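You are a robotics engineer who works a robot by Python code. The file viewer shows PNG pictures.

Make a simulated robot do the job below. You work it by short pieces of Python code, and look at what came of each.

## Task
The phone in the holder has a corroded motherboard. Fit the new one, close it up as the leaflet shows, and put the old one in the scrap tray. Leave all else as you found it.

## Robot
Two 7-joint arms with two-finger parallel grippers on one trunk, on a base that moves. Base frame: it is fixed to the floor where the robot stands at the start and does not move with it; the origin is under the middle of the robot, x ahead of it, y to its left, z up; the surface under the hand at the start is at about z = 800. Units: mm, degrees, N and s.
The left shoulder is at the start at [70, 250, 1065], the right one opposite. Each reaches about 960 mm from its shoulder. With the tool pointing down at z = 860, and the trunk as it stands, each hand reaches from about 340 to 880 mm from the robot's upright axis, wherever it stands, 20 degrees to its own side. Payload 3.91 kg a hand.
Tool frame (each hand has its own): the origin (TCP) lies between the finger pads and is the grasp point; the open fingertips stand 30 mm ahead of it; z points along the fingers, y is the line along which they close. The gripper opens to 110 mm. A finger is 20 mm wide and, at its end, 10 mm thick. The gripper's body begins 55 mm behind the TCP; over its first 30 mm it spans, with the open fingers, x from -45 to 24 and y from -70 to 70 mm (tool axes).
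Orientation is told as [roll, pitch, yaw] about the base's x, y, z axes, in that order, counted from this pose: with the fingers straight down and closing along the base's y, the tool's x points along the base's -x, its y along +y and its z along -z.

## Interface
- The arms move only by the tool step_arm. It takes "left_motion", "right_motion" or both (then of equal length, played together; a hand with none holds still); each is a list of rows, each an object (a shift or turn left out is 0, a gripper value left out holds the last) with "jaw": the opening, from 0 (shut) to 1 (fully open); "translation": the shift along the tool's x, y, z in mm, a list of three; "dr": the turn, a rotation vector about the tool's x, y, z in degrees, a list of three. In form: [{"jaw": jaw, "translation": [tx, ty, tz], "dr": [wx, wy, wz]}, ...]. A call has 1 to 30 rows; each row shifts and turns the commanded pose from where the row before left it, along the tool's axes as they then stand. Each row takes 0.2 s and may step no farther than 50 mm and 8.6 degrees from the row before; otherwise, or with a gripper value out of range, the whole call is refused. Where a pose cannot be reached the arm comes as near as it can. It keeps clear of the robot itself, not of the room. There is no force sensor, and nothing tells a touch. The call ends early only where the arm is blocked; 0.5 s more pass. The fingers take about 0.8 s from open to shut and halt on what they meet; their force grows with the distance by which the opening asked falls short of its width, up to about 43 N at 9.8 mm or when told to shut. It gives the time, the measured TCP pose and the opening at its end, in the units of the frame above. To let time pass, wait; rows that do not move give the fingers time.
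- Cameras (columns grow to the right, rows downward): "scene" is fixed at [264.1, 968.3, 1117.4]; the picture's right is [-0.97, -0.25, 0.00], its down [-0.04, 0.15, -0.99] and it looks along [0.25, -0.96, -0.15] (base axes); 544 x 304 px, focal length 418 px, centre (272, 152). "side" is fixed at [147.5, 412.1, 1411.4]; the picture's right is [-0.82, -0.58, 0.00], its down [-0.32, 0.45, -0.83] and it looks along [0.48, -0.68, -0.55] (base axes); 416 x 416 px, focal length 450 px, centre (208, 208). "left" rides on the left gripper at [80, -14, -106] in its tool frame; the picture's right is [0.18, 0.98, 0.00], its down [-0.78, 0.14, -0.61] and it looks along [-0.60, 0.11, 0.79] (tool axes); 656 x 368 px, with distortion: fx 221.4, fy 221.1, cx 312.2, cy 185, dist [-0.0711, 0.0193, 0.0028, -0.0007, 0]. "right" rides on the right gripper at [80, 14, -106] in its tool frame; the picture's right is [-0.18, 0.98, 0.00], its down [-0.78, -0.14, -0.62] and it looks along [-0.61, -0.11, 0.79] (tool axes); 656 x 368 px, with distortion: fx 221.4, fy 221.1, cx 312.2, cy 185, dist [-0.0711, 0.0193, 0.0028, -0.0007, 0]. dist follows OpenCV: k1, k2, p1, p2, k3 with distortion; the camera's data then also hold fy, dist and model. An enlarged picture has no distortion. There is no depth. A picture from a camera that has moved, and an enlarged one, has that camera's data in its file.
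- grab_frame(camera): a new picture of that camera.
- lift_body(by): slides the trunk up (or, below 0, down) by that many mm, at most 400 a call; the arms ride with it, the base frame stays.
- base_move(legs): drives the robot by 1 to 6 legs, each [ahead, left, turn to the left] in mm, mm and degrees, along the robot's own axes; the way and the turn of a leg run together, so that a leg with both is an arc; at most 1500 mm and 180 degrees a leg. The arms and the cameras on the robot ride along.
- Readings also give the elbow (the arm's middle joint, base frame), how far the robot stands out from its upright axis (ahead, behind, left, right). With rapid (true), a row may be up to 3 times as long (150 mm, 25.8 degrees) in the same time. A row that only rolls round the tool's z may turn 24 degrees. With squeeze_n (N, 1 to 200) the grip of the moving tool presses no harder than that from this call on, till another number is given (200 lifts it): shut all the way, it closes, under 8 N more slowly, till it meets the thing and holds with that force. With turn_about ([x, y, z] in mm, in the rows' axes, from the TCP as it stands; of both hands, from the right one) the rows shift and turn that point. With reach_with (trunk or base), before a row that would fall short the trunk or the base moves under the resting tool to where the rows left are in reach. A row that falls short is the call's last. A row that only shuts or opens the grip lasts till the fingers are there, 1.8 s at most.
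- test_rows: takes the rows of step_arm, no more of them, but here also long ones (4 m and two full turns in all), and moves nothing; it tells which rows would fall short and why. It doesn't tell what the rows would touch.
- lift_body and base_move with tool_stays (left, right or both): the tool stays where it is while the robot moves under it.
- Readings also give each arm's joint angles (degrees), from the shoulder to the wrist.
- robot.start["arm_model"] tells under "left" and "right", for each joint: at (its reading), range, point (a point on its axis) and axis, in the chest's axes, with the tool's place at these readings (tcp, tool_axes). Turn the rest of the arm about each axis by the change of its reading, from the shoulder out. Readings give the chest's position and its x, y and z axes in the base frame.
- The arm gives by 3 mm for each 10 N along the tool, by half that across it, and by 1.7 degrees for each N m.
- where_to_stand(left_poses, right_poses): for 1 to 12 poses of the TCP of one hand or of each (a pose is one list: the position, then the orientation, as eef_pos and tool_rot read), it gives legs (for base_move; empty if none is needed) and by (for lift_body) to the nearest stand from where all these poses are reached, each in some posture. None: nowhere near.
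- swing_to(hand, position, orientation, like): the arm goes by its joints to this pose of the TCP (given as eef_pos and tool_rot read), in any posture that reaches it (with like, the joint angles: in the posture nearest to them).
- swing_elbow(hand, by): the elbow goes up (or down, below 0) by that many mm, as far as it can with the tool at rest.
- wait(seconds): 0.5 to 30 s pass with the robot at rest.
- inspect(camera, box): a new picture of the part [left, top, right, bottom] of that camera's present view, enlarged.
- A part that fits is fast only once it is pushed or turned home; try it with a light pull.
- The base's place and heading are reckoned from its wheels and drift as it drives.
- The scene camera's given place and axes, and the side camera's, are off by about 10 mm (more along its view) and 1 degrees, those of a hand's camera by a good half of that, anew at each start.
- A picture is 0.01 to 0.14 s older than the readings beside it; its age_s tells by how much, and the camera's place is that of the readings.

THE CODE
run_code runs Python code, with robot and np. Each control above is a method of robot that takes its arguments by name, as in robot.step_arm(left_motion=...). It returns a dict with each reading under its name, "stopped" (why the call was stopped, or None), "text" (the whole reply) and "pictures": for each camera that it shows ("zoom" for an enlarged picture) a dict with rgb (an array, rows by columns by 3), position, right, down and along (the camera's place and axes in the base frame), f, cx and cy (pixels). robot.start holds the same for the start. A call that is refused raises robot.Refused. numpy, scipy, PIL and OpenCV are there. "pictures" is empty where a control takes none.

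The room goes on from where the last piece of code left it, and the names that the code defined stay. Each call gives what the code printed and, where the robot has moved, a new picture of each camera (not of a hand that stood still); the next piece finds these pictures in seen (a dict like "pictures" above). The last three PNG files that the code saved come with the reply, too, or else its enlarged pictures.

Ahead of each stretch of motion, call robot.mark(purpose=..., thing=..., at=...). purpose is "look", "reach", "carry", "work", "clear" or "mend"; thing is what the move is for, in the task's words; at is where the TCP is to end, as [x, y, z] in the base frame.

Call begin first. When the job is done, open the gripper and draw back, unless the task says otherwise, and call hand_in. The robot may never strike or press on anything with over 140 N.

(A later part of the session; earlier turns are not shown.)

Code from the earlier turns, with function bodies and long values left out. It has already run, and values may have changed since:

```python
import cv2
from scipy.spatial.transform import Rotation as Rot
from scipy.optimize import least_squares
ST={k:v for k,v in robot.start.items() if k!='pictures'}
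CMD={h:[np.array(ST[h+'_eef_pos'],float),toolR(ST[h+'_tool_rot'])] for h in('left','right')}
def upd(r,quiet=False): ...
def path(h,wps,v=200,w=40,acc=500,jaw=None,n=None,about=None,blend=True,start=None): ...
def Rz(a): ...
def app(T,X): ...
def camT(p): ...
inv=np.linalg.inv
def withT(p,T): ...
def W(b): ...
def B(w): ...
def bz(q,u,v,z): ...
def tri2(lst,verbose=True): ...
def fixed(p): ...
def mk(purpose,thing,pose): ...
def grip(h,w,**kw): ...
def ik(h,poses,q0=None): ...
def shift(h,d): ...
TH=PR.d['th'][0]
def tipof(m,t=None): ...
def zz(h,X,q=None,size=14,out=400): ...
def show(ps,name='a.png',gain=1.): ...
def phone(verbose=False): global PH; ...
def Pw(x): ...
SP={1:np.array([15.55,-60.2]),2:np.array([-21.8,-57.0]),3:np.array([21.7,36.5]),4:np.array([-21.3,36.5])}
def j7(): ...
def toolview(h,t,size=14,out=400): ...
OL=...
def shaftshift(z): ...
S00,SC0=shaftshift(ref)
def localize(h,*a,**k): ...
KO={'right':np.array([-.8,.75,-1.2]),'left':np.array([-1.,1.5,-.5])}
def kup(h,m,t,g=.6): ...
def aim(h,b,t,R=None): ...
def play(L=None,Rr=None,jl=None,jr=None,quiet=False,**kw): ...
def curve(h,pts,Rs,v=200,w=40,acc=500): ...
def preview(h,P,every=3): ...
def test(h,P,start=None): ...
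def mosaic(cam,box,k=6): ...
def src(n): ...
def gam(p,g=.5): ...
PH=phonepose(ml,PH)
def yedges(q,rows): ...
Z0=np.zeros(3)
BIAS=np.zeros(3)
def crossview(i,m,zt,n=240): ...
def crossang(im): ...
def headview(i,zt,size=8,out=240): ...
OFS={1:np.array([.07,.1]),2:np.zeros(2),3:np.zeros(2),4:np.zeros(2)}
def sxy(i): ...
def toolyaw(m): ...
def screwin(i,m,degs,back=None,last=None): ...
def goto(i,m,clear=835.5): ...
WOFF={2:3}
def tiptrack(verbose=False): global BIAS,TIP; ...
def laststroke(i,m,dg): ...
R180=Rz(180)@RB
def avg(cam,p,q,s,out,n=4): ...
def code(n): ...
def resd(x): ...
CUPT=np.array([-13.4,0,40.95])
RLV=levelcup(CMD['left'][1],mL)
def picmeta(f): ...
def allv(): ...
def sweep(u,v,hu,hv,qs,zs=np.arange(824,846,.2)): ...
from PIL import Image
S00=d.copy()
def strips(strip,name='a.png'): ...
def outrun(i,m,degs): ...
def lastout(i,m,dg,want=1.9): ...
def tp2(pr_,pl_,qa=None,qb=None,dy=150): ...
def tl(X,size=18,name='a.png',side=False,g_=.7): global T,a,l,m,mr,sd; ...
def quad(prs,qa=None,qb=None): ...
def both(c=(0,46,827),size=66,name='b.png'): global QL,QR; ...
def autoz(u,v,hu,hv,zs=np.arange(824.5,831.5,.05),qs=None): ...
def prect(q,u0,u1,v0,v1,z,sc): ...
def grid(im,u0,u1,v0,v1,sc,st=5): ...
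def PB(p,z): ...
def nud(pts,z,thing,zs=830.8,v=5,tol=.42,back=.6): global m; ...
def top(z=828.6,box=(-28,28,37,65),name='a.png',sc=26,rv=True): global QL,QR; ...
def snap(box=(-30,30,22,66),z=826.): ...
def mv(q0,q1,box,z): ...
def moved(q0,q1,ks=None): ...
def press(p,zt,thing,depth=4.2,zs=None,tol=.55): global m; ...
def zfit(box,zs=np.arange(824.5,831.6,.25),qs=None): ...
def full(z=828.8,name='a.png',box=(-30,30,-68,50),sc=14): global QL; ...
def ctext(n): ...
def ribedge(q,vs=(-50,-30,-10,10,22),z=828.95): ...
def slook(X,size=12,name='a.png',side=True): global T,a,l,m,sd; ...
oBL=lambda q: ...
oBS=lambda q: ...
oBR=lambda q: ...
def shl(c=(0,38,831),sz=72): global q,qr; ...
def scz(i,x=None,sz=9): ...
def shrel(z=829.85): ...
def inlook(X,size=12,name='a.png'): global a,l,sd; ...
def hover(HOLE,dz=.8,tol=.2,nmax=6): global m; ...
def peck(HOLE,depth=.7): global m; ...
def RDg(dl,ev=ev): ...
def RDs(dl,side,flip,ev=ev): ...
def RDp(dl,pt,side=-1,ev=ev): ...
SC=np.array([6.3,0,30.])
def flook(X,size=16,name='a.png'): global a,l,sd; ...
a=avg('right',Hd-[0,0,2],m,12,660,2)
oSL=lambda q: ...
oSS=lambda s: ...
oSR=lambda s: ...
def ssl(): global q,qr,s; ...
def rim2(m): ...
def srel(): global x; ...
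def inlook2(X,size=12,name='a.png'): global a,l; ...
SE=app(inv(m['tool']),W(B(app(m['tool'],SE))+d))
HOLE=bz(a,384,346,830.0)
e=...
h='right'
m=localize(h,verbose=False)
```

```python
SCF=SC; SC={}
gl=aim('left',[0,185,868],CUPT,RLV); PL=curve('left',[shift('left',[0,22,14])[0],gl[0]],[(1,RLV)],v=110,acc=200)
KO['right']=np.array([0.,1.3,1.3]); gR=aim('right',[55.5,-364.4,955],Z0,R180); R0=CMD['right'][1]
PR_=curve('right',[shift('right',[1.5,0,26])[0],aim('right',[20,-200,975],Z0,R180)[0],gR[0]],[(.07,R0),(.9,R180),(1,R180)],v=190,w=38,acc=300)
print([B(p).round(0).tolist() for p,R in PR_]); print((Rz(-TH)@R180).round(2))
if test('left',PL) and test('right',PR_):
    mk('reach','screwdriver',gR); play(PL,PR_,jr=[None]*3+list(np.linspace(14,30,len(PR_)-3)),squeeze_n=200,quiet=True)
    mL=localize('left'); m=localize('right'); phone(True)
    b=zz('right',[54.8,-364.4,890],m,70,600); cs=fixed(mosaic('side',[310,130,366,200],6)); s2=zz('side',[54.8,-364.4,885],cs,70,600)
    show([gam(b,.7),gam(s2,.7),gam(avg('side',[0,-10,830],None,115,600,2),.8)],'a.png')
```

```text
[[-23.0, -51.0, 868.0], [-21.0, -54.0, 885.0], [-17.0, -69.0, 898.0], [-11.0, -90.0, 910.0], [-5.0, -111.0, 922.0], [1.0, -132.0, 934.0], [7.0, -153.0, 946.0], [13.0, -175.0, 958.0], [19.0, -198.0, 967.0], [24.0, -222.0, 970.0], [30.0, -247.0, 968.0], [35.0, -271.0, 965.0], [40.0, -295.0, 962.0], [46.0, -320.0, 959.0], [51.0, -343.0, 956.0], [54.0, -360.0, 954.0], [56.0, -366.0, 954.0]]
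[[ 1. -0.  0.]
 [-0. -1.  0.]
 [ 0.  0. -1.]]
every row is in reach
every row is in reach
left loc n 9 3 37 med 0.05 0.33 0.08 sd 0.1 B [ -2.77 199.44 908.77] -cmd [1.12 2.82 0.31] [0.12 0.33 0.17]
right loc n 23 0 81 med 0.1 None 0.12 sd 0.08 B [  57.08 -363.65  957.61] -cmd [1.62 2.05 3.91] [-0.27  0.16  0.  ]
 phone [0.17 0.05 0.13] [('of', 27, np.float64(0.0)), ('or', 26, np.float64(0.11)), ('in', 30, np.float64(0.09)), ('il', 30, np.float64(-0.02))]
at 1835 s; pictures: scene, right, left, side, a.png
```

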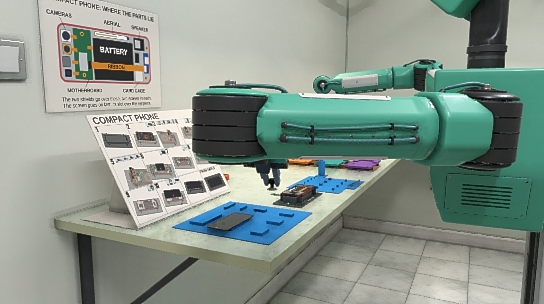

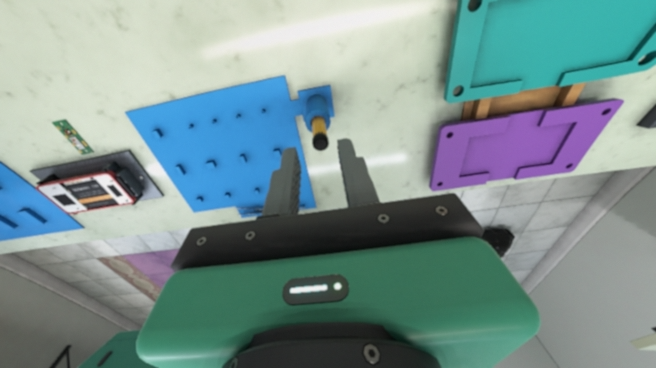

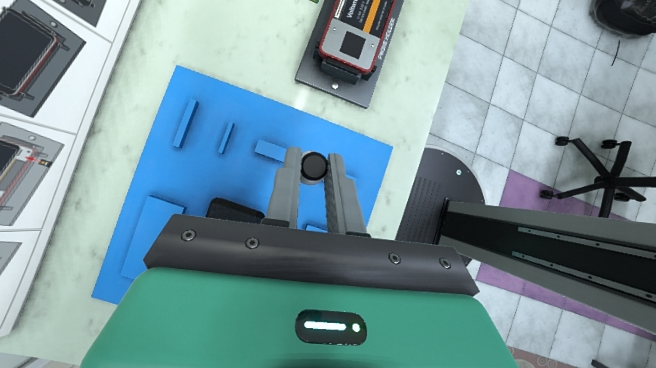

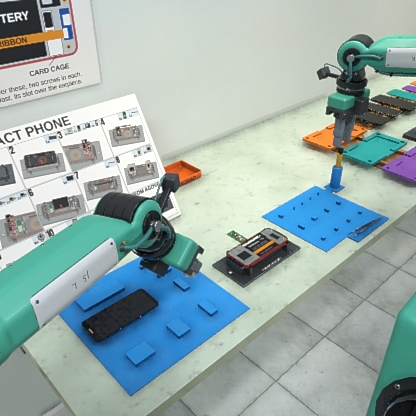

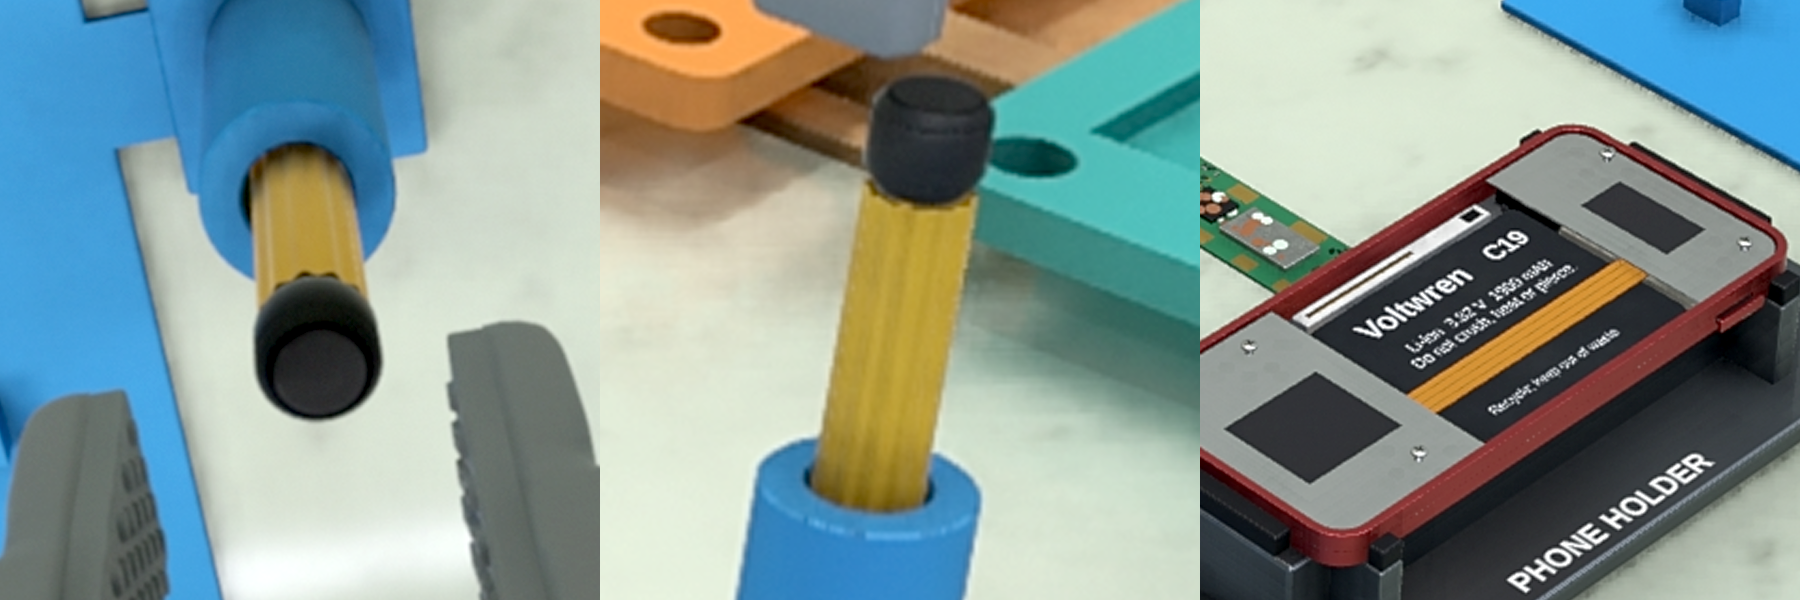

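```python
h='right'
e2=yedges(s2,range(235,430,15)); e1=yedges(b,range(185,275,10))
s_=least_squares(resd,[55,-364.5,0.0,0,6.5],loss='cauchy',f_scale=.1); xd=s_.x; print(xd.round(3),np.degrees(xd[2:4]).round(2),np.abs(s_.fun).mean(),'top',xd[:2]+xd[2:4]*20.5,'tip',xd[:2]-xd[2:4]*87.6)
if np.abs(s_.fun).mean()<.15 and np.hypot(xd[0]-55,xd[1]+364.4)<3:
    RD=Rot.from_rotvec(Rz(TH)@np.array([-xd[3],xd[2],0])).as_matrix()@R180
    kup(h,m,Z0,.8); tgt=np.r_[xd[:2]+xd[2:4]*5,895.2]; gR=aim(h,tgt,Z0,RD); mk('reach','screwdriver',gR)
    PR_=path(h,[gR],v=70,acc=200); play(Rr=PR_,jr=list(np.linspace(30,22,len(PR_))),quiet=True)
    m=localize(h); e=tgt-B(m['tool'][:3,3]); print('err',e.round(2))
    if np.hypot(*e[:2])<1.6:
        g=shift(h,[e[0]*.7,e[1]*.7,0]); play(Rr=[g]*6,jr=[20,17,0,0,0,0],squeeze_n=200,quiet=True)
        m=localize(h); print(B(m['tool'][:3,3]).round(2),B(app(m['tool'],np.array([0,0,92.9]))).round(2),ST['right_width'])
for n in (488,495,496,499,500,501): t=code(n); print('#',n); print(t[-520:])
print(WOFF,OFS)
```

```text
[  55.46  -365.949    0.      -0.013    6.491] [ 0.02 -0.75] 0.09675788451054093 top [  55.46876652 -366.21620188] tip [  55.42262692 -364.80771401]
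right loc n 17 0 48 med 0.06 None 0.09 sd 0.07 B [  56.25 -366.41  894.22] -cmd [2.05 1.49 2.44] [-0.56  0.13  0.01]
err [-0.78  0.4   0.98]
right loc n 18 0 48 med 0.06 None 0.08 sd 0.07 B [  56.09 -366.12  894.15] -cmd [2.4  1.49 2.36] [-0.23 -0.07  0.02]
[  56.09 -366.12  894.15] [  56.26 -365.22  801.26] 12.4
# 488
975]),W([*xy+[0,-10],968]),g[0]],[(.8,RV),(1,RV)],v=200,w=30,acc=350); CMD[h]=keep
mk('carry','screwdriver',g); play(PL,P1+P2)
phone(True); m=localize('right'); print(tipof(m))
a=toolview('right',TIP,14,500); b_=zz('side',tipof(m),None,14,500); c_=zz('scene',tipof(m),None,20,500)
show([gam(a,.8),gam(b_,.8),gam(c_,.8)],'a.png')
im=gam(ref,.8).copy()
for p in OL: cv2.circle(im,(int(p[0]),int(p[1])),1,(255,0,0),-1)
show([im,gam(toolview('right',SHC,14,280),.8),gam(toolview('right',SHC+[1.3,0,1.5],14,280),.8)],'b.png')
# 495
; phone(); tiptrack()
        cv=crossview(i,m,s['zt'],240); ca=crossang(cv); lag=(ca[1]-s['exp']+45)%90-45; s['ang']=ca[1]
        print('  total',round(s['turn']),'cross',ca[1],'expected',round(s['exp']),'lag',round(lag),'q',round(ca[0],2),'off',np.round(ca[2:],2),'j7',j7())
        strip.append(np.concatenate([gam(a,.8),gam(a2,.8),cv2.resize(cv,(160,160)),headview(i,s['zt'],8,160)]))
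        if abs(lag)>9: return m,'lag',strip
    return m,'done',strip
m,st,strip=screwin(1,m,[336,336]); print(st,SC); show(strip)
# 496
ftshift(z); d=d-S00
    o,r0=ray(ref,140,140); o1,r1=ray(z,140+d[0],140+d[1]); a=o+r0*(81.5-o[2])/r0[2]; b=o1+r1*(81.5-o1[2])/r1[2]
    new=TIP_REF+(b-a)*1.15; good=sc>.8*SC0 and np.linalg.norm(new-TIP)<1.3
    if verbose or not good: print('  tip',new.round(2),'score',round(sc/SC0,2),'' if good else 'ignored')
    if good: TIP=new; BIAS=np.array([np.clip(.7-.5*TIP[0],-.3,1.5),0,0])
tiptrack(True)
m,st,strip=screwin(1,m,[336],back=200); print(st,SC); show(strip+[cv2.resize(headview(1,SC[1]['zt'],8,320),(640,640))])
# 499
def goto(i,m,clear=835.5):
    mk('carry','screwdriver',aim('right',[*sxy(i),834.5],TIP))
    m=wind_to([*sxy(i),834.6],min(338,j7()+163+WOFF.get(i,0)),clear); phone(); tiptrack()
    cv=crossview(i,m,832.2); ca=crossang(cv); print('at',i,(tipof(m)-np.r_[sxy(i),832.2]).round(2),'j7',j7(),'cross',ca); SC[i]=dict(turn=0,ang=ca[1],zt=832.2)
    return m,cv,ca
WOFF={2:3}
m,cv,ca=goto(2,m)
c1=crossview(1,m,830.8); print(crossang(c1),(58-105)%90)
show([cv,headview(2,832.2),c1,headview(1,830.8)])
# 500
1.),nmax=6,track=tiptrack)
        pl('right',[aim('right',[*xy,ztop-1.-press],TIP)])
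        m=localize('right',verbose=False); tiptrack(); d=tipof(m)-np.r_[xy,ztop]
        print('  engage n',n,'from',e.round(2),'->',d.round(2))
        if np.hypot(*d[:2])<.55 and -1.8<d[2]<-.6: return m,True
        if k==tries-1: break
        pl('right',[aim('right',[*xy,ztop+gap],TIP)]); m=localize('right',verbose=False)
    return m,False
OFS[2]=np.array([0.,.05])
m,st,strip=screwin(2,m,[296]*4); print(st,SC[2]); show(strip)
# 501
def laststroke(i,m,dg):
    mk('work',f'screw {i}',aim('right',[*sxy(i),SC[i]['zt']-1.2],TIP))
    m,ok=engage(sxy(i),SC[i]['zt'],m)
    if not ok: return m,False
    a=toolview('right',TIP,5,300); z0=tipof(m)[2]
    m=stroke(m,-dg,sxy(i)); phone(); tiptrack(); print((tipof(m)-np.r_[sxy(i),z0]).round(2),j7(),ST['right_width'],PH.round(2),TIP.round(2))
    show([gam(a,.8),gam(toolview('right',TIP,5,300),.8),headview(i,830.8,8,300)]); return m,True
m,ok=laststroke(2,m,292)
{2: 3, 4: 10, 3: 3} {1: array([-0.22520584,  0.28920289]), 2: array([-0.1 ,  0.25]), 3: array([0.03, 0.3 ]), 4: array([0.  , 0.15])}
at 1839 s; pictures: scene, right, side, 23256_zoom.png, 23257_zoom.png, 23258_zoom.png
```

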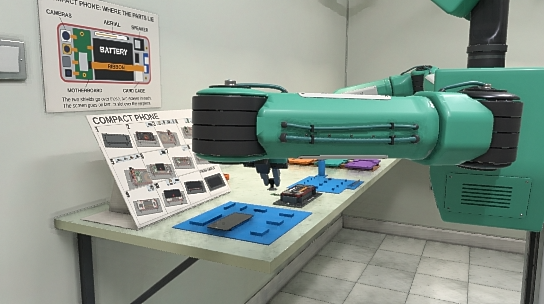

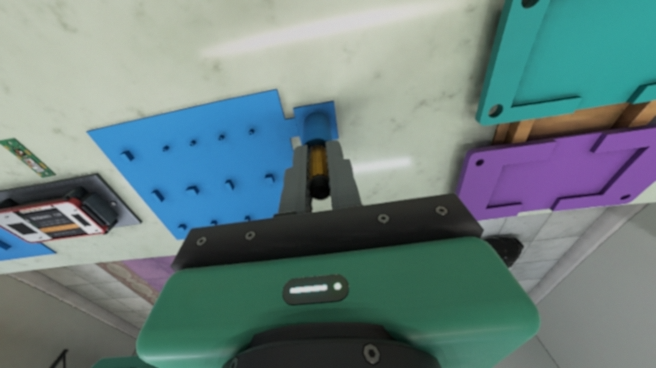

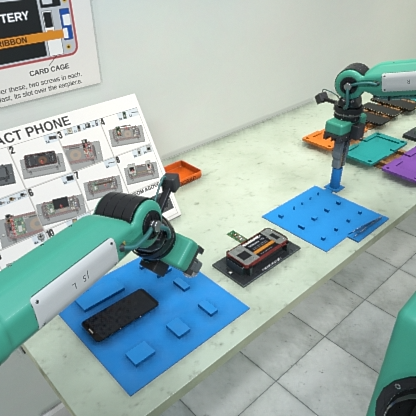

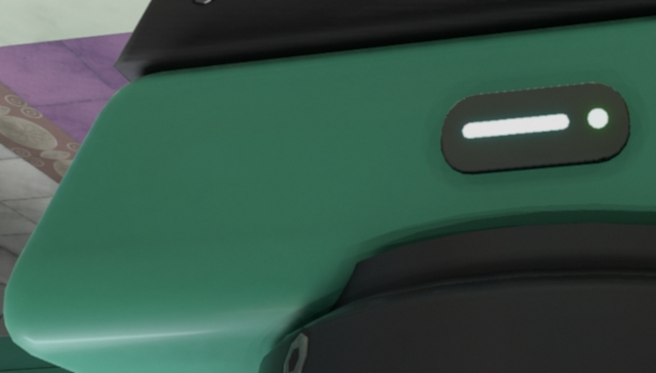

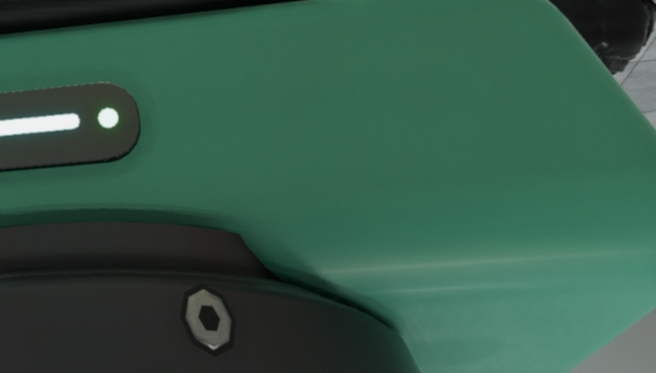

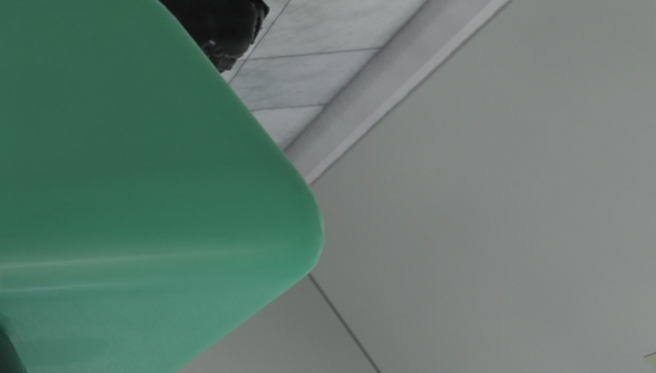

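```python
h='right'; TIP=np.array([0.,0,91.7]); DRV_HOME5={'T':m['tool'].copy(),'cmd':[CMD[h][0].copy(),CMD[h][1].copy()]}; print(j7())
p0,R0=CMD[h]; g1=(p0+R0@np.array([0,0,-70.]),R0); P1=path(h,[g1],v=100,acc=300)
RV=Rz(216)@R180; KO[h]=np.array([0.,.3,1.6])
keep=CMD[h]; CMD[h]=list(g1); xy=Pw([*SP[1],830])[:2]; g=aim(h,[*xy,838],TIP,RV)
P2=curve(h,[W([54,-340,978]),W([*xy+[0,-15],965]),g[0]],[(.42,Rz(108)@R180),(.88,RV),(1,RV)],v=200,w=41,acc=350); CMD[h]=keep
P=P1+P2; print(len(P)); preview(h,P,6); print(ik(h,P)[-1][0].round(0))
if test(h,P):
    mk('carry','screwdriver',g); play(Rr=P,quiet=True)
    phone(True); m=localize(h); print(tipof(m),j7(),toolyaw(m))
    a=toolview('right',TIP,14,480); b_=avg('side',tipof(m)-[0,0,2],None,14,480,2); c_=avg('left',tipof(m)-[0,0,2],mL,14,480,2); d_=avg('scene',tipof(m)-[0,0,2],None,18,480,3)
    show([gam(a,.8),gam(b_,.8),gam(c_,.8),gam(d_,.8)],'a.png')
```

```text
16.8
37
every row is in reach
[-47. 112.  35.  90. -74.  77.  16.] 0.0 [  54. -368.  896.] [[-299.0, -453.0, 1164.0], [54.0, -370.0, 1086.0]]
[-41. 113.  37.  89. -72.  85.  14.] 0.0 [  54. -367.  963.] [[-307.0, -451.0, 1181.0], [54.0, -370.0, 1153.0]]
[-42. 115.  41.  94. -72.  86. -21.] 0.0 [  50. -315.  977.] [[-296.0, -444.0, 1189.0], [51.0, -316.0, 1167.0]]
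[-45. 117.  46. 100. -72.  84. -60.] 0.0 [  41. -253.  974.] [[-280.0, -435.0, 1193.0], [42.0, -253.0, 1164.0]]
[-49. 121.  51. 106. -71.  83. -98.] 0.0 [  32. -188.  971.] [[-255.0, -419.0, 1200.0], [32.0, -188.0, 1161.0]]
[ -53.  126.   57.  109.  -71.   81. -136.] 0.0 [  22. -120.  967.] [[-222.0, -394.0, 1206.0], [22.0, -120.0, 1157.0]]
[ -60.  132.   60.  111.  -74.   76. -156.] 0.0 [ 16. -60. 928.] [[-182.0, -363.0, 1199.0], [16.0, -61.0, 1118.0]]
[ -60.  132.   60.  111.  -74.   76. -156.]
every row is in reach
 phone [0.21 0.05 0.15] [('of', 27, np.float64(-0.0)), ('or', 18, np.float64(0.11)), ('in', 30, np.float64(0.07)), ('il', 30, np.float64(-0.01))]
right loc n 12 4 120 med 0.05 0.13 0.07 sd 0.05 B [ 16.19 -60.14 930.6 ] -cmd [0.34 0.29 2.53] [-0.32  0.3   0.08]
[ 15.73908863 -60.57212682 838.90608735] -156.6 -143.88129626024352
at 1848 s; pictures: scene, right, side, a.png
```

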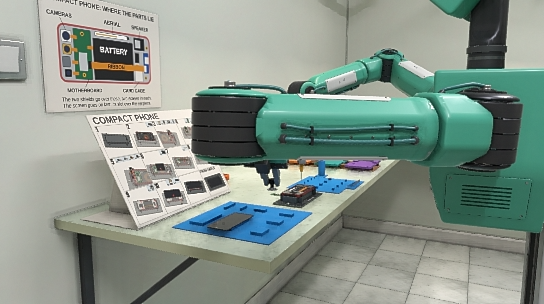

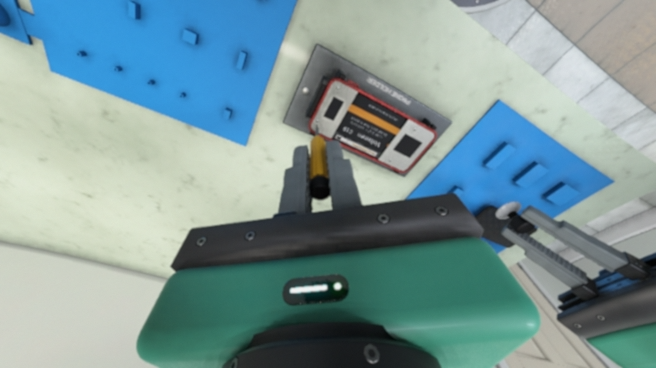

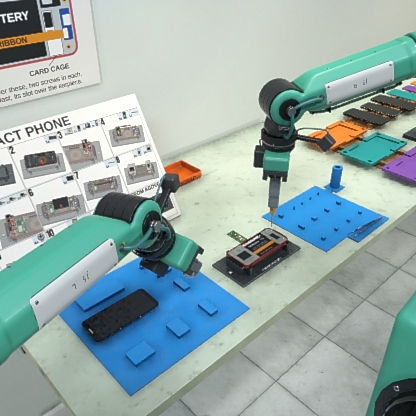

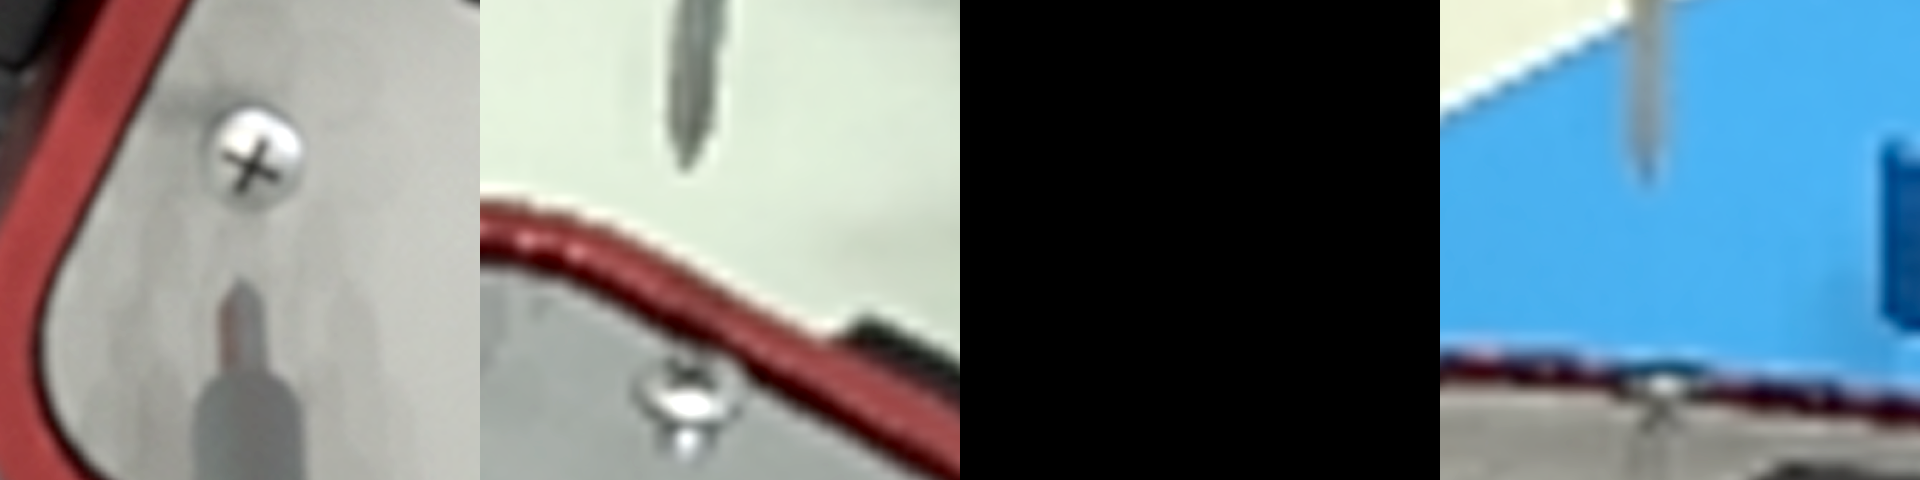

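```python
aw=withT(a,m['tool']@camT(a))
Xt=tri2([(aw,242,277),(b_,206,173),(d_,206,186)]); Xs=tri2([(aw,252,168),(b_,208,374),(d_,218,374)])
print('tip',app(inv(m['tool']),Xt).round(2),'screw',B(Xs).round(2),Pw([*SP[1],830]).round(2),bz(aw,252,168,832.2).round(2))
Xt2=tri2([(aw,242,277),(b_,206,173)]); Xs2=tri2([(aw,252,168),(b_,208,374)]); t2=app(inv(m['tool']),Xt2); print(t2.round(2))
TIP=(app(inv(m['tool']),Xt)+t2)/2; SHC=np.array([TIP[0]*.88,TIP[1]*.88,TIP[2]-11.45])
z=toolview('right',SHC,14,280); d,sc=shaftshift(z); print(d,sc/SC0,S00)
im=gam(z,.8).copy()
for p in OL+d: cv2.circle(im,(int(p[0]),int(p[1])),1,(255,0,0),-1)
cv=crossview(1,m,832.2,240); print(crossang(cv)); show([cv2.resize(im,(480,480)),cv2.resize(cv,(480,480))],'a.png')
```

```text
B [ 16.8  -60.02 838.97] miss [0.1, 0.05, 0.11]
B [ 16.13 -59.96 831.97] miss [0.14, 0.21, 0.2]
tip [-1.18 -0.18 91.62] screw [ 16.13 -59.96 831.97] [ 15.91 -60.11 830.  ] [ 15.93 -59.94 832.17]
B [ 16.72 -60.03 839.03] miss [0.05, 0.05]
B [ 15.94 -59.95 832.27] miss [0.04, 0.04]
[-1.11 -0.14 91.57]
[ 1. -5.] 0.9965161 [ 5.5 -4. ]
(0.30712243914604187, 0, np.float64(0.1), np.float64(0.2))
at 1848 s; pictures: a.png
```

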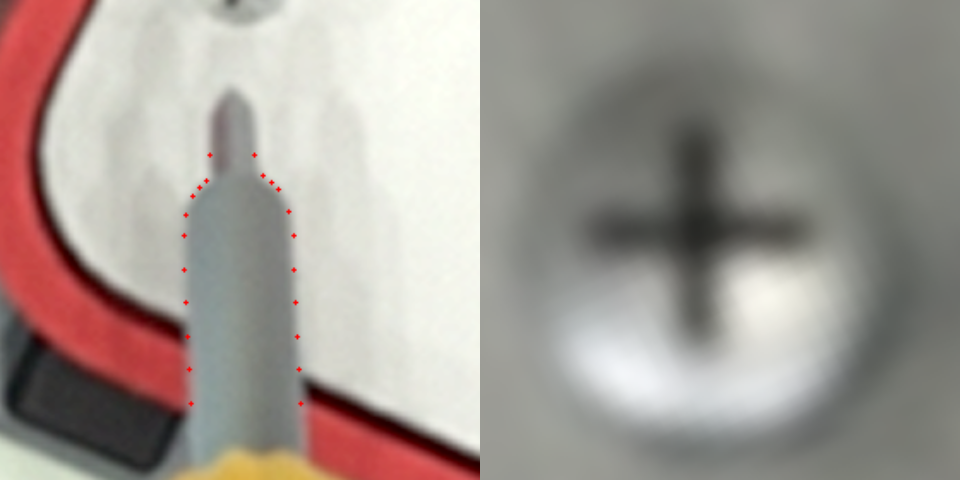

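```python
ref=z; S00=d.copy(); TIP_REF=TIP.copy(); tiptrack(True); print(BIAS)
OFS[1]=np.array([.04,.16]); SC[1]=dict(turn=0,ang=0,zt=832.2); kup(h,m,TIP,.8)
m,st,strip=screwin(1,m,[330,336]); print(st,SC[1]); show(strip) if strip else None
```

```text
tip [-1.18 -0.16 91.6 ] score 1.01 
[1.28863587 0.         0.        ]
  engage n 1 from [-0.21  0.03  0.71] -> [-0.04 -0.03 -1.28]
  stroke 330 [-0.02  0.02 -0.13] z 830.8 j7 167.1 PH [0.2  0.04 0.14] TIP [-1.46  0.14 91.6 ]
  total 330 cross 26 expected 30 lag -4 q 0.19 off [0.15 0.1 ] j7 -161.6
  engage n 0 from [0.31 0.08 0.59] -> [ 0.02 -0.01 -1.2 ]
  stroke 336 [-0.01  0.03 -0.07] z 830.6 j7 167.3 PH [0.21 0.04 0.14] TIP [-1.44  0.14 91.6 ]
  total 666 cross 54 expected 50 lag 4 q 0.3 off [0.05 0.15] j7 -162.0
done {'turn': 666, 'ang': 54, 'zt': 831.5525, 'exp': 50}
at 1864 s; pictures: scene, right, side, a.png
```

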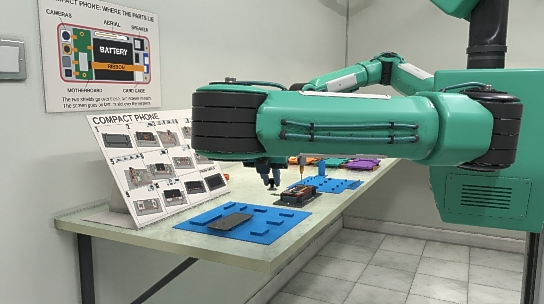

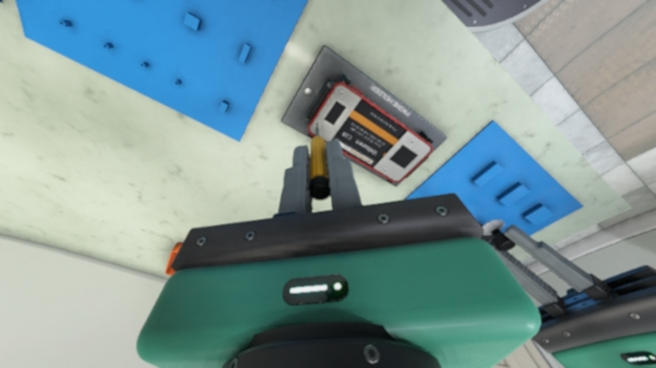

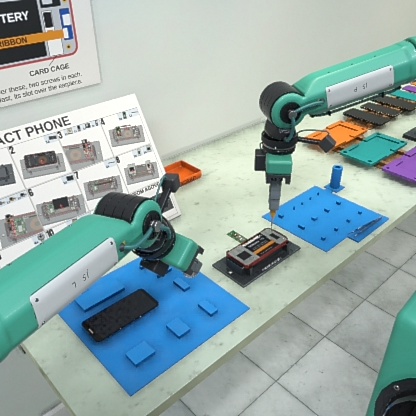

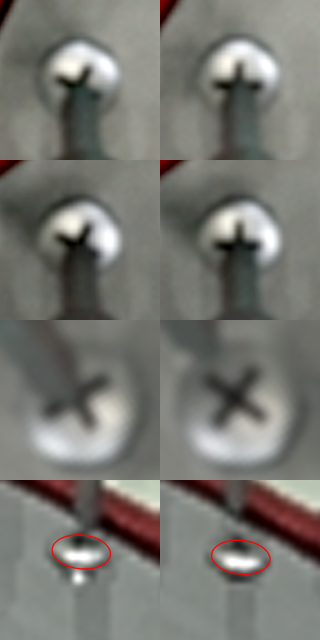

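```python
m,st,strip=screwin(1,m,[336,336],back=160); print(st,SC[1])
def finish(i,m,dg,nxt=None):
    "last part turn; then lift, go on to the next screw and read the cross"
    s=SC[i]; m,ok=laststroke(i,m,dg)
    if not ok: return m,None
    s['turn']+=dg; s['exp']=(s['ang']-dg)%90; s['zt']=830.8; return m,True
if st=='done': m,ok=finish(1,m,145); print(ok,SC[1])
Image.fromarray(np.concatenate(strip,1)).save('b.png')
```

```text
engage n 0 from [-0.41 -0.08 -0.73] -> [-0.09  0.12 -1.03]
  stroke 336 [-0.04  0.03 -0.34] z 830.19 j7 167.8 PH [0.2  0.03 0.14] TIP [-1.37  0.05 91.6 ]
  total 1002 cross 78 expected 78 lag 0 q 0.26 off [0.05 0.1 ] j7 -163.4
  engage n 1 from [ 0.11 -0.42  0.03] -> [-0.09  0.01 -1.22]
  stroke 336 [-0.03  0.04 -0.1 ] z 829.9 j7 166.6 PH [0.2  0.04 0.15] TIP [-1.14  0.13 91.6 ]
  total 1338 cross 14 expected 12 lag 2 q 0.14 off [-0.15  0.1 ] j7 12.1
done {'turn': 1338, 'ang': 14, 'zt': 830.8991666666667, 'exp': 12}
  engage n 3 from [-0.31  0.09  0.53] -> [ 0.3   0.13 -0.45]
  engage n 3 from [-0.09 -0.34  0.5 ] -> [ 0.33  0.07 -0.43]
  engage n 5 from [-0.16 -0.03 -0.48] -> [-0.12 -0.03 -0.75]
[-0.24  0.01 -0.3 ] 153.1 12.4 [0.17 0.05 0.11] [-1.1   0.03 91.6 ]
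True {'turn': 1483, 'ang': 14, 'zt': 830.8, 'exp': 49}
at 1888 s; pictures: scene, right, side, a.png, b.png
```

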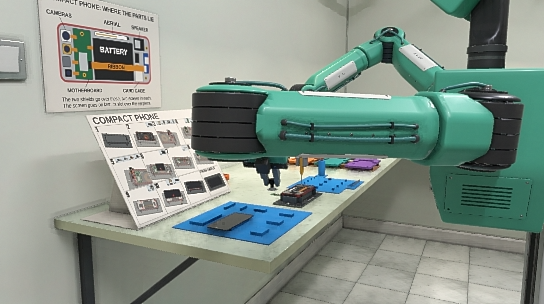

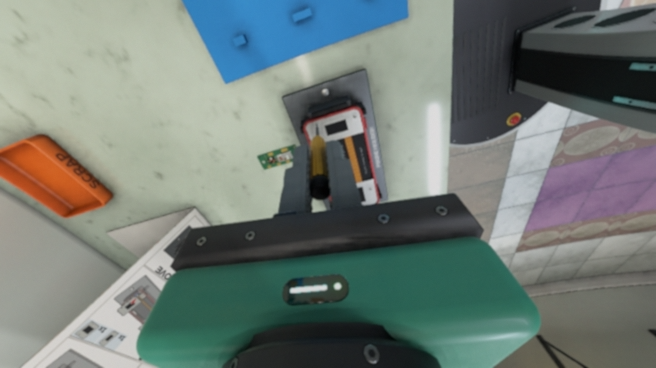

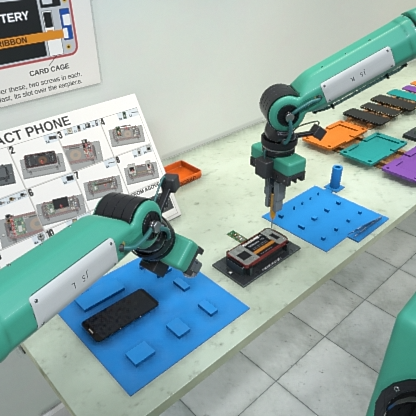

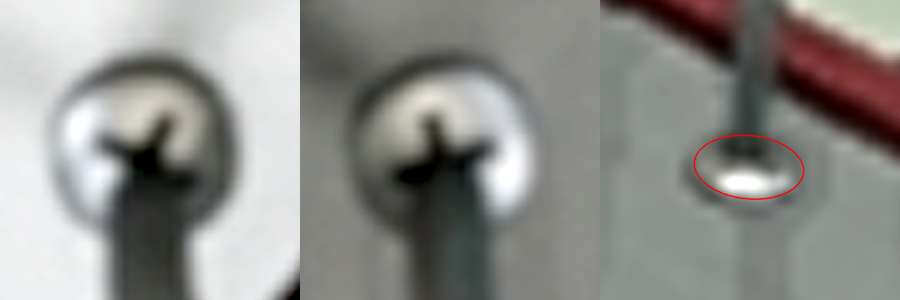

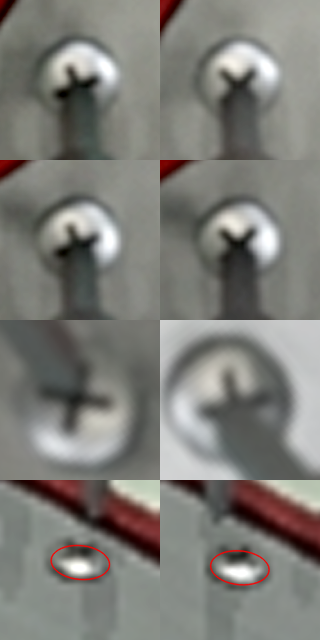

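```python
SC[1]['done']=True
m,cv,ca=goto(2,m); c1=crossview(1,m,830.8); print('screw1 cross',crossang(c1),SC[1]['exp'])
OFS[2]=np.array(ca[2:])*.9 if ca[0]>.15 else np.array([0,.15]); print(OFS[2])
Image.fromarray(np.concatenate([cv,headview(2,832.2),c1,headview(1,830.8)],1)).save('b.png')
p0,R0=CMD['right']; c0=p0+R0@TIP-[0,0,5]
ok=test('right',[(c0-R0@Rz(a_)@TIP,R0@Rz(a_)) for a_ in np.linspace(0,296,14)])
if ok and ca[0]>.15:
    m,st,strip=screwin(2,m,[296]*4); print(st,SC[2]); show(strip) if strip else None
```

```text
at 2 [-1.46 -1.68  2.3 ] j7 -156.5 cross (0.06860169023275375, 0, np.float64(-0.05), np.float64(0.25))
screw1 cross (0.007730045355856419, 86, np.float64(-0.1), np.float64(-0.2)) 49
[0.   0.15]
every row is in reach
at 1892 s; pictures: scene, right, side, b.png
```

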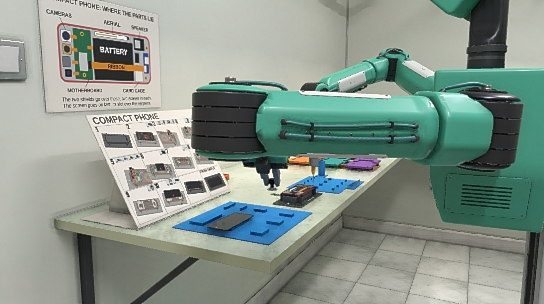

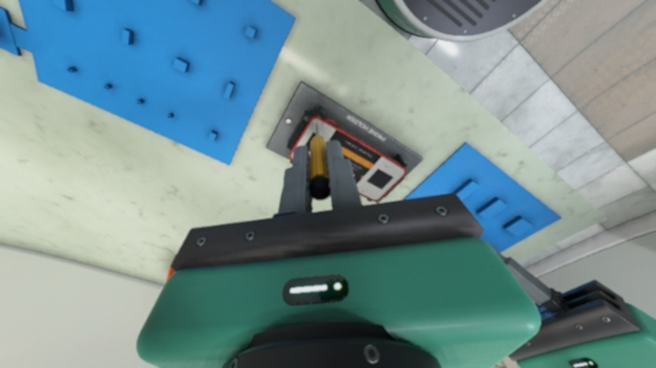

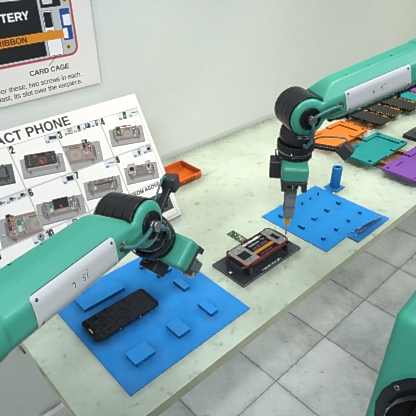

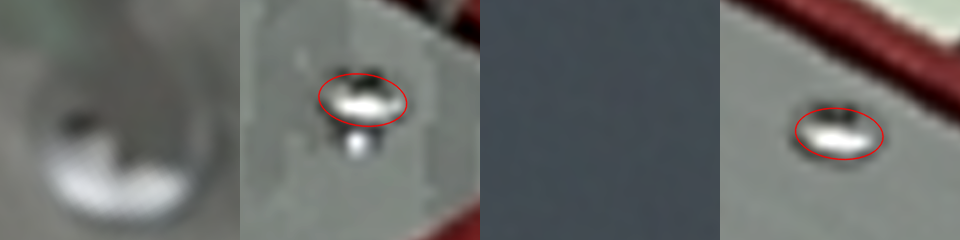

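```python
OFS[2]=np.array([-.05,.18]); SC[2]['ang']=2
m,st,strip=screwin(2,m,[296]*4); print(st,SC[2]); show(strip) if strip else None
```

```text
engage n 1 from [-0.06  0.31  0.63] -> [-0.11 -0.05 -1.19]
  stroke 296 [-0.27  0.07  0.31] z 831.32 j7 135.8 PH [ 0.13  0.1  -0.04] TIP [-1.25  0.01 91.6 ]
  total 296 cross 76 expected 66 lag 10 q 0.32 off [0.  0.1] j7 -165.3
lag {'turn': 296, 'ang': 76, 'zt': 831.9122222222222, 'exp': 66}
at 1900 s; pictures: scene, right, side, a.png
```

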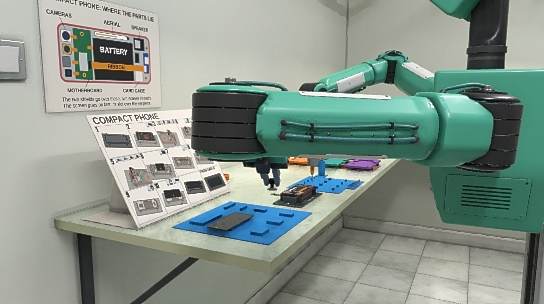

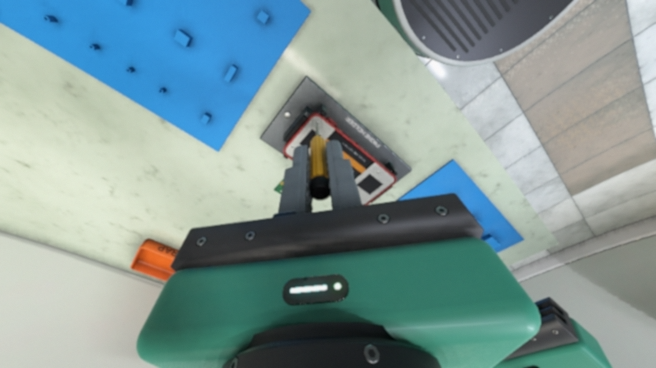

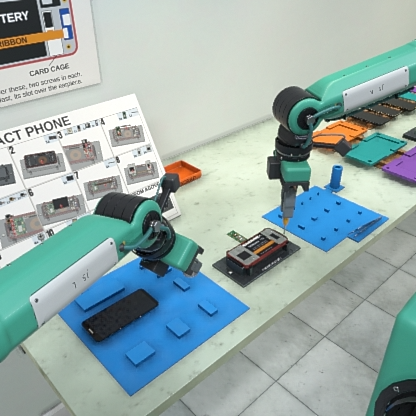

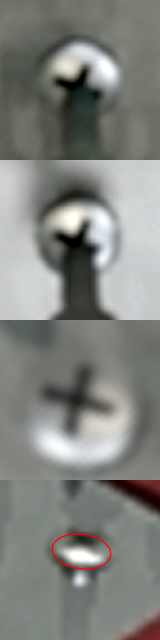

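```python
OFS[2]=np.array([-.05,.12])
m,st,strip=screwin(2,m,[296]*3); print(st,SC[2])
if st=='done': m,ok=finish(2,m,298); print(ok,SC[2])
Image.fromarray(np.concatenate([np.pad(s_,((0,640-s_.shape[0]),(0,0),(0,0))) for s_ in strip],1)).save('b.png')
```

```text
engage n 4 from [-0.46 -0.14 -0.09] -> [ 0.06  0.14 -1.05]
  stroke 296 [-0.33 -0.07 -0.05] z 830.82 j7 126.6 PH [ 0.21  0.09 -0.06] TIP [-1.15  0.03 91.6 ]
  total 592 cross 50 expected 50 lag 0 q 0.29 off [0.  0.1] j7 -165.3
  engage n 0 from [-0.16 -0.29 -0.31] -> [-0.01 -0.22 -1.1 ]
  stroke 296 [-0.4   0.04  0.07] z 830.59 j7 127.2 PH [0.32 0.04 0.05] TIP [-1.27 -0.01 91.6 ]
  total 888 cross 26 expected 24 lag 2 q 0.25 off [0.  0.1] j7 -165.2
  engage n 3 from [-0.51  0.2   0.44] -> [-0.17  0.12 -1.  ]
  stroke 296 [-0.37  0.11 -0.1 ] z 830.24 j7 126.3 PH [ 0.4   0.1  -0.02] TIP [-1.24  0.22 91.6 ]
  total 1184 cross 0 expected 0 lag 0 q 0.32 off [0.  0.1] j7 -164.6
done {'turn': 1184, 'ang': 0, 'zt': 831.0488888888889, 'exp': 0}
  engage n 1 from [ 0.15 -0.45 -0.15] -> [-0.27  0.56 -0.36]
  engage n 1 from [-0.23  0.24 -0.79] -> [-0.14 -0.01 -1.02]
[-0.33  0.05  0.18] 129.4 12.4 [ 0.4   0.09 -0.03] [-1.19  0.02 91.6 ]
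True {'turn': 1482, 'ang': 0, 'zt': 830.8, 'exp': 62}
at 1930 s; pictures: scene, right, side, a.png, b.png
```

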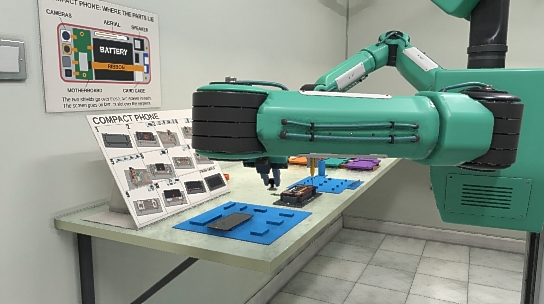

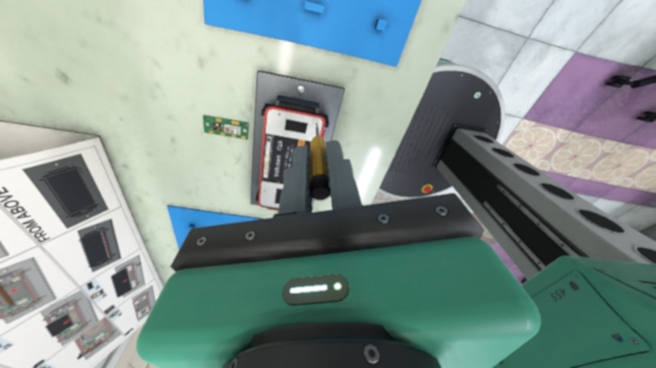

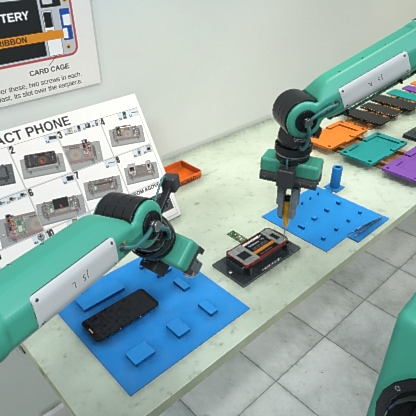

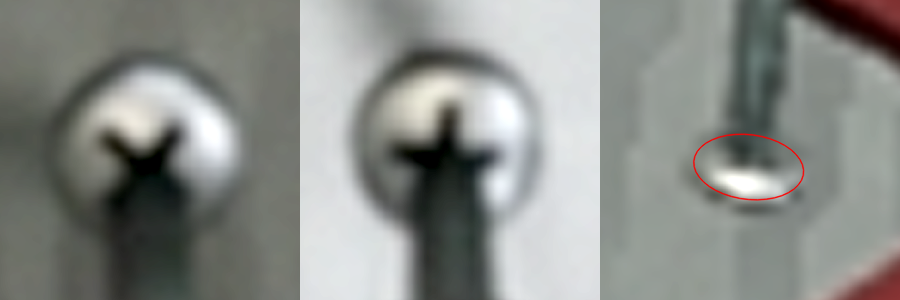

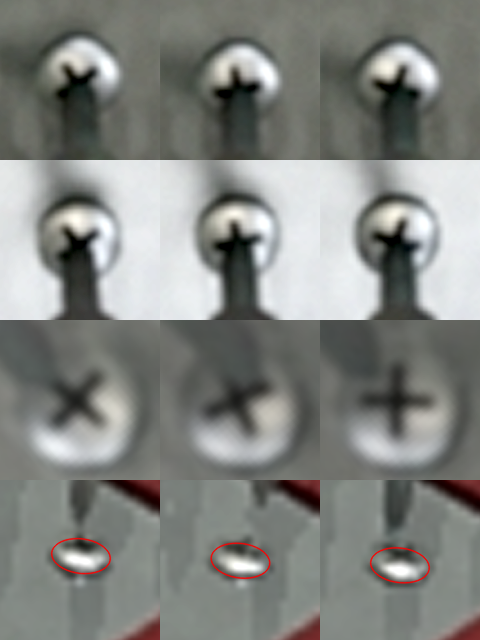

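```python
SC[2]['done']=True; KO['right']=np.array([-.2,.2,1.2])
m,cv,ca=goto(4,m)
print(PH.round(2), TIP.round(2))
show([cv if cv.shape[0]==300 else cv2.resize(cv,(300,300)),headview(4,832.2,8,300),headview(2,830.8,8,300)])
```

```text
at 4 [ 0.74 -0.75  1.78] j7 -158.4 cross (0.2968178987503052, 14, np.float64(0.05), np.float64(0.15))
[0.44 0.08 0.13] [-1.07  0.01 91.6 ]
at 1934 s; pictures: scene, right, side, a.png
```

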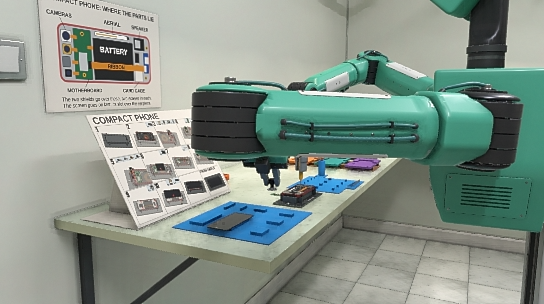

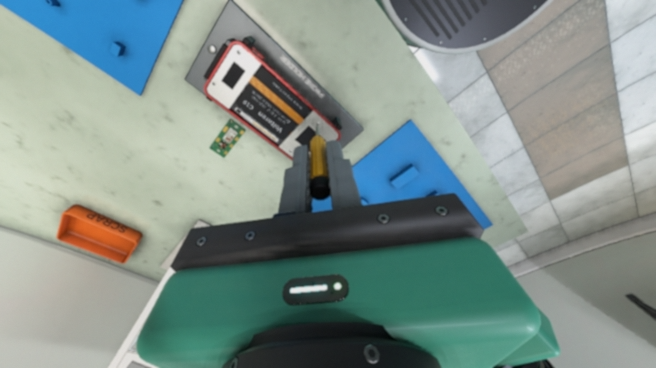

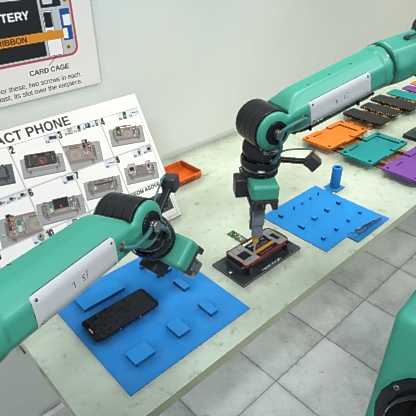

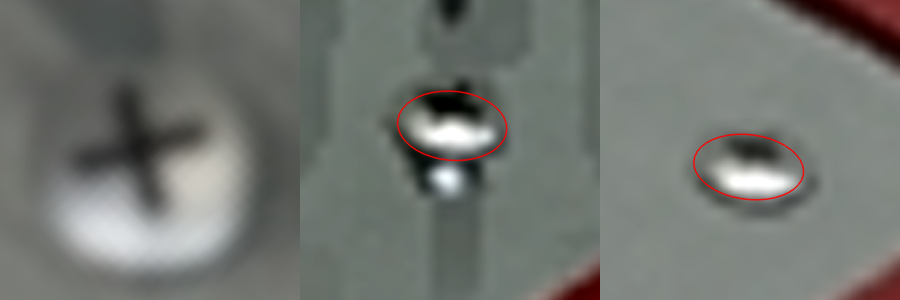

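```python
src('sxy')
OFS[4]=OFS[4]+0*np.array(ca[2:]) ; print(sxy(4))
p0,R0=CMD['right']; c0=p0+R0@TIP
P=[(c0-R0@Rz(296*i/13)@TIP,R0@Rz(296*i/13)) for i in range(1,14)]
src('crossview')
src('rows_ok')
```

```text
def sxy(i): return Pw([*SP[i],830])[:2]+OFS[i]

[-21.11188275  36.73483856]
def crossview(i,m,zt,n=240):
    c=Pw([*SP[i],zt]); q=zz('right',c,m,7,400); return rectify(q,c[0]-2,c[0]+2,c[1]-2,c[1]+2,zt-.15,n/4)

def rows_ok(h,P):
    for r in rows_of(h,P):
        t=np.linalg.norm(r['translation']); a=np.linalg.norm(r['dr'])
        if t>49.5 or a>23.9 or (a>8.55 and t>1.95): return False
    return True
at 1934 s; pictures: none, as the robot has not moved
```

```python
OFS[4]=np.array([.05,.15])
m,st,strip=screwin(4,m,[296]*2); print(st)
show(strip)
```

```text
engage n 1 from [-0.14  0.14  0.77] -> [-0.09  0.21 -1.2 ]
  stroke 296 [-0.12 -0.03  0.05] z 831.06 j7 134.3 PH [0.43 0.11 0.1 ] TIP [-1.18  0.01 91.6 ]
  total 296 cross 80 expected 78 lag 2 q 0.28 off [0.  0.2] j7 -166.1
  engage n 0 from [ 0.03  0.33 -0.91] -> [-0.52 -0.5  -0.33]
  engage n 1 from [-0.09 -0.18 -0.65] -> [-0.25  0.09 -1.05]
  stroke 296 [-0.09 -0.01  0.08] z 830.94 j7 127.4 PH [0.43 0.12 0.09] TIP [-1.19  0.01 91.6 ]
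  total 592 cross 52 expected 54 lag -2 q 0.3 off [0.   0.15] j7 -166.2
done
at 1950 s; pictures: scene, right, side, a.png
```

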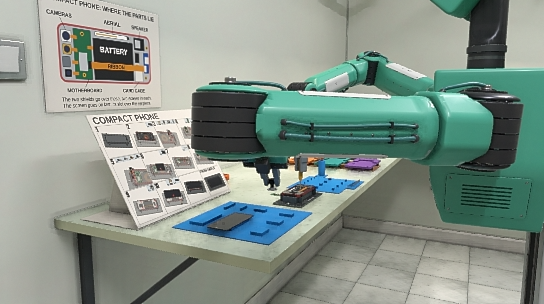

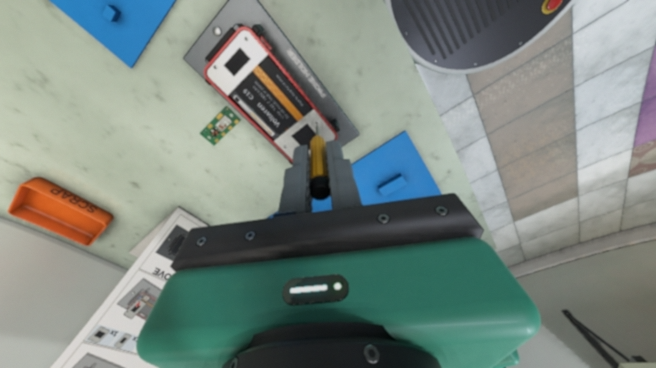

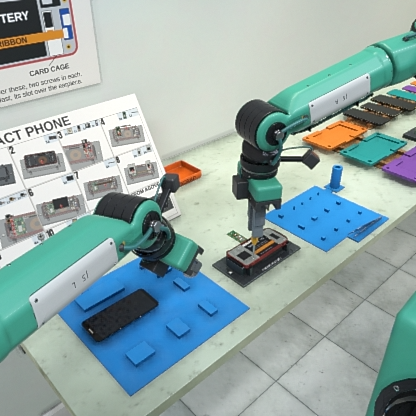

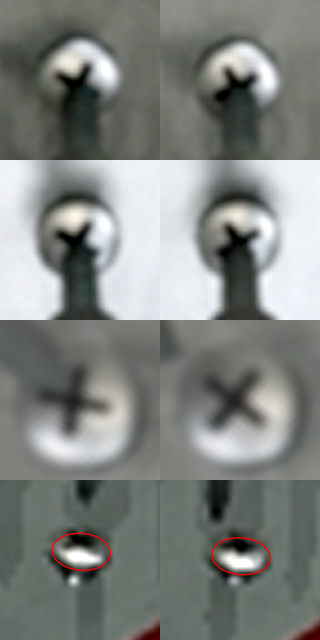

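```python
m,st,strip=screwin(4,m,[296]*2); print(st)
show(strip)
```

```text
engage n 2 from [ 0.18 -0.15  0.28] -> [-0.26 -0.21 -0.89]
  stroke 296 [-0.14  0.02 -0.11] z 830.63 j7 126.7 PH [ 0.43 -0.04  0.13] TIP [-1.23 -0.01 91.6 ]
  total 888 cross 26 expected 26 lag 0 q 0.3 off [0.   0.15] j7 -166.1
  engage n 4 from [ 0.06 -0.35  0.17] -> [-0.26  0.15 -1.08]
  stroke 296 [-0.14 -0.08  0.06] z 830.32 j7 126.8 PH [0.38 0.03 0.12] TIP [-1.23 -0.03 91.6 ]
  total 1184 cross 2 expected 0 lag 2 q 0.23 off [0.   0.15] j7 -165.3
done
at 1968 s; pictures: scene, side, a.png
```

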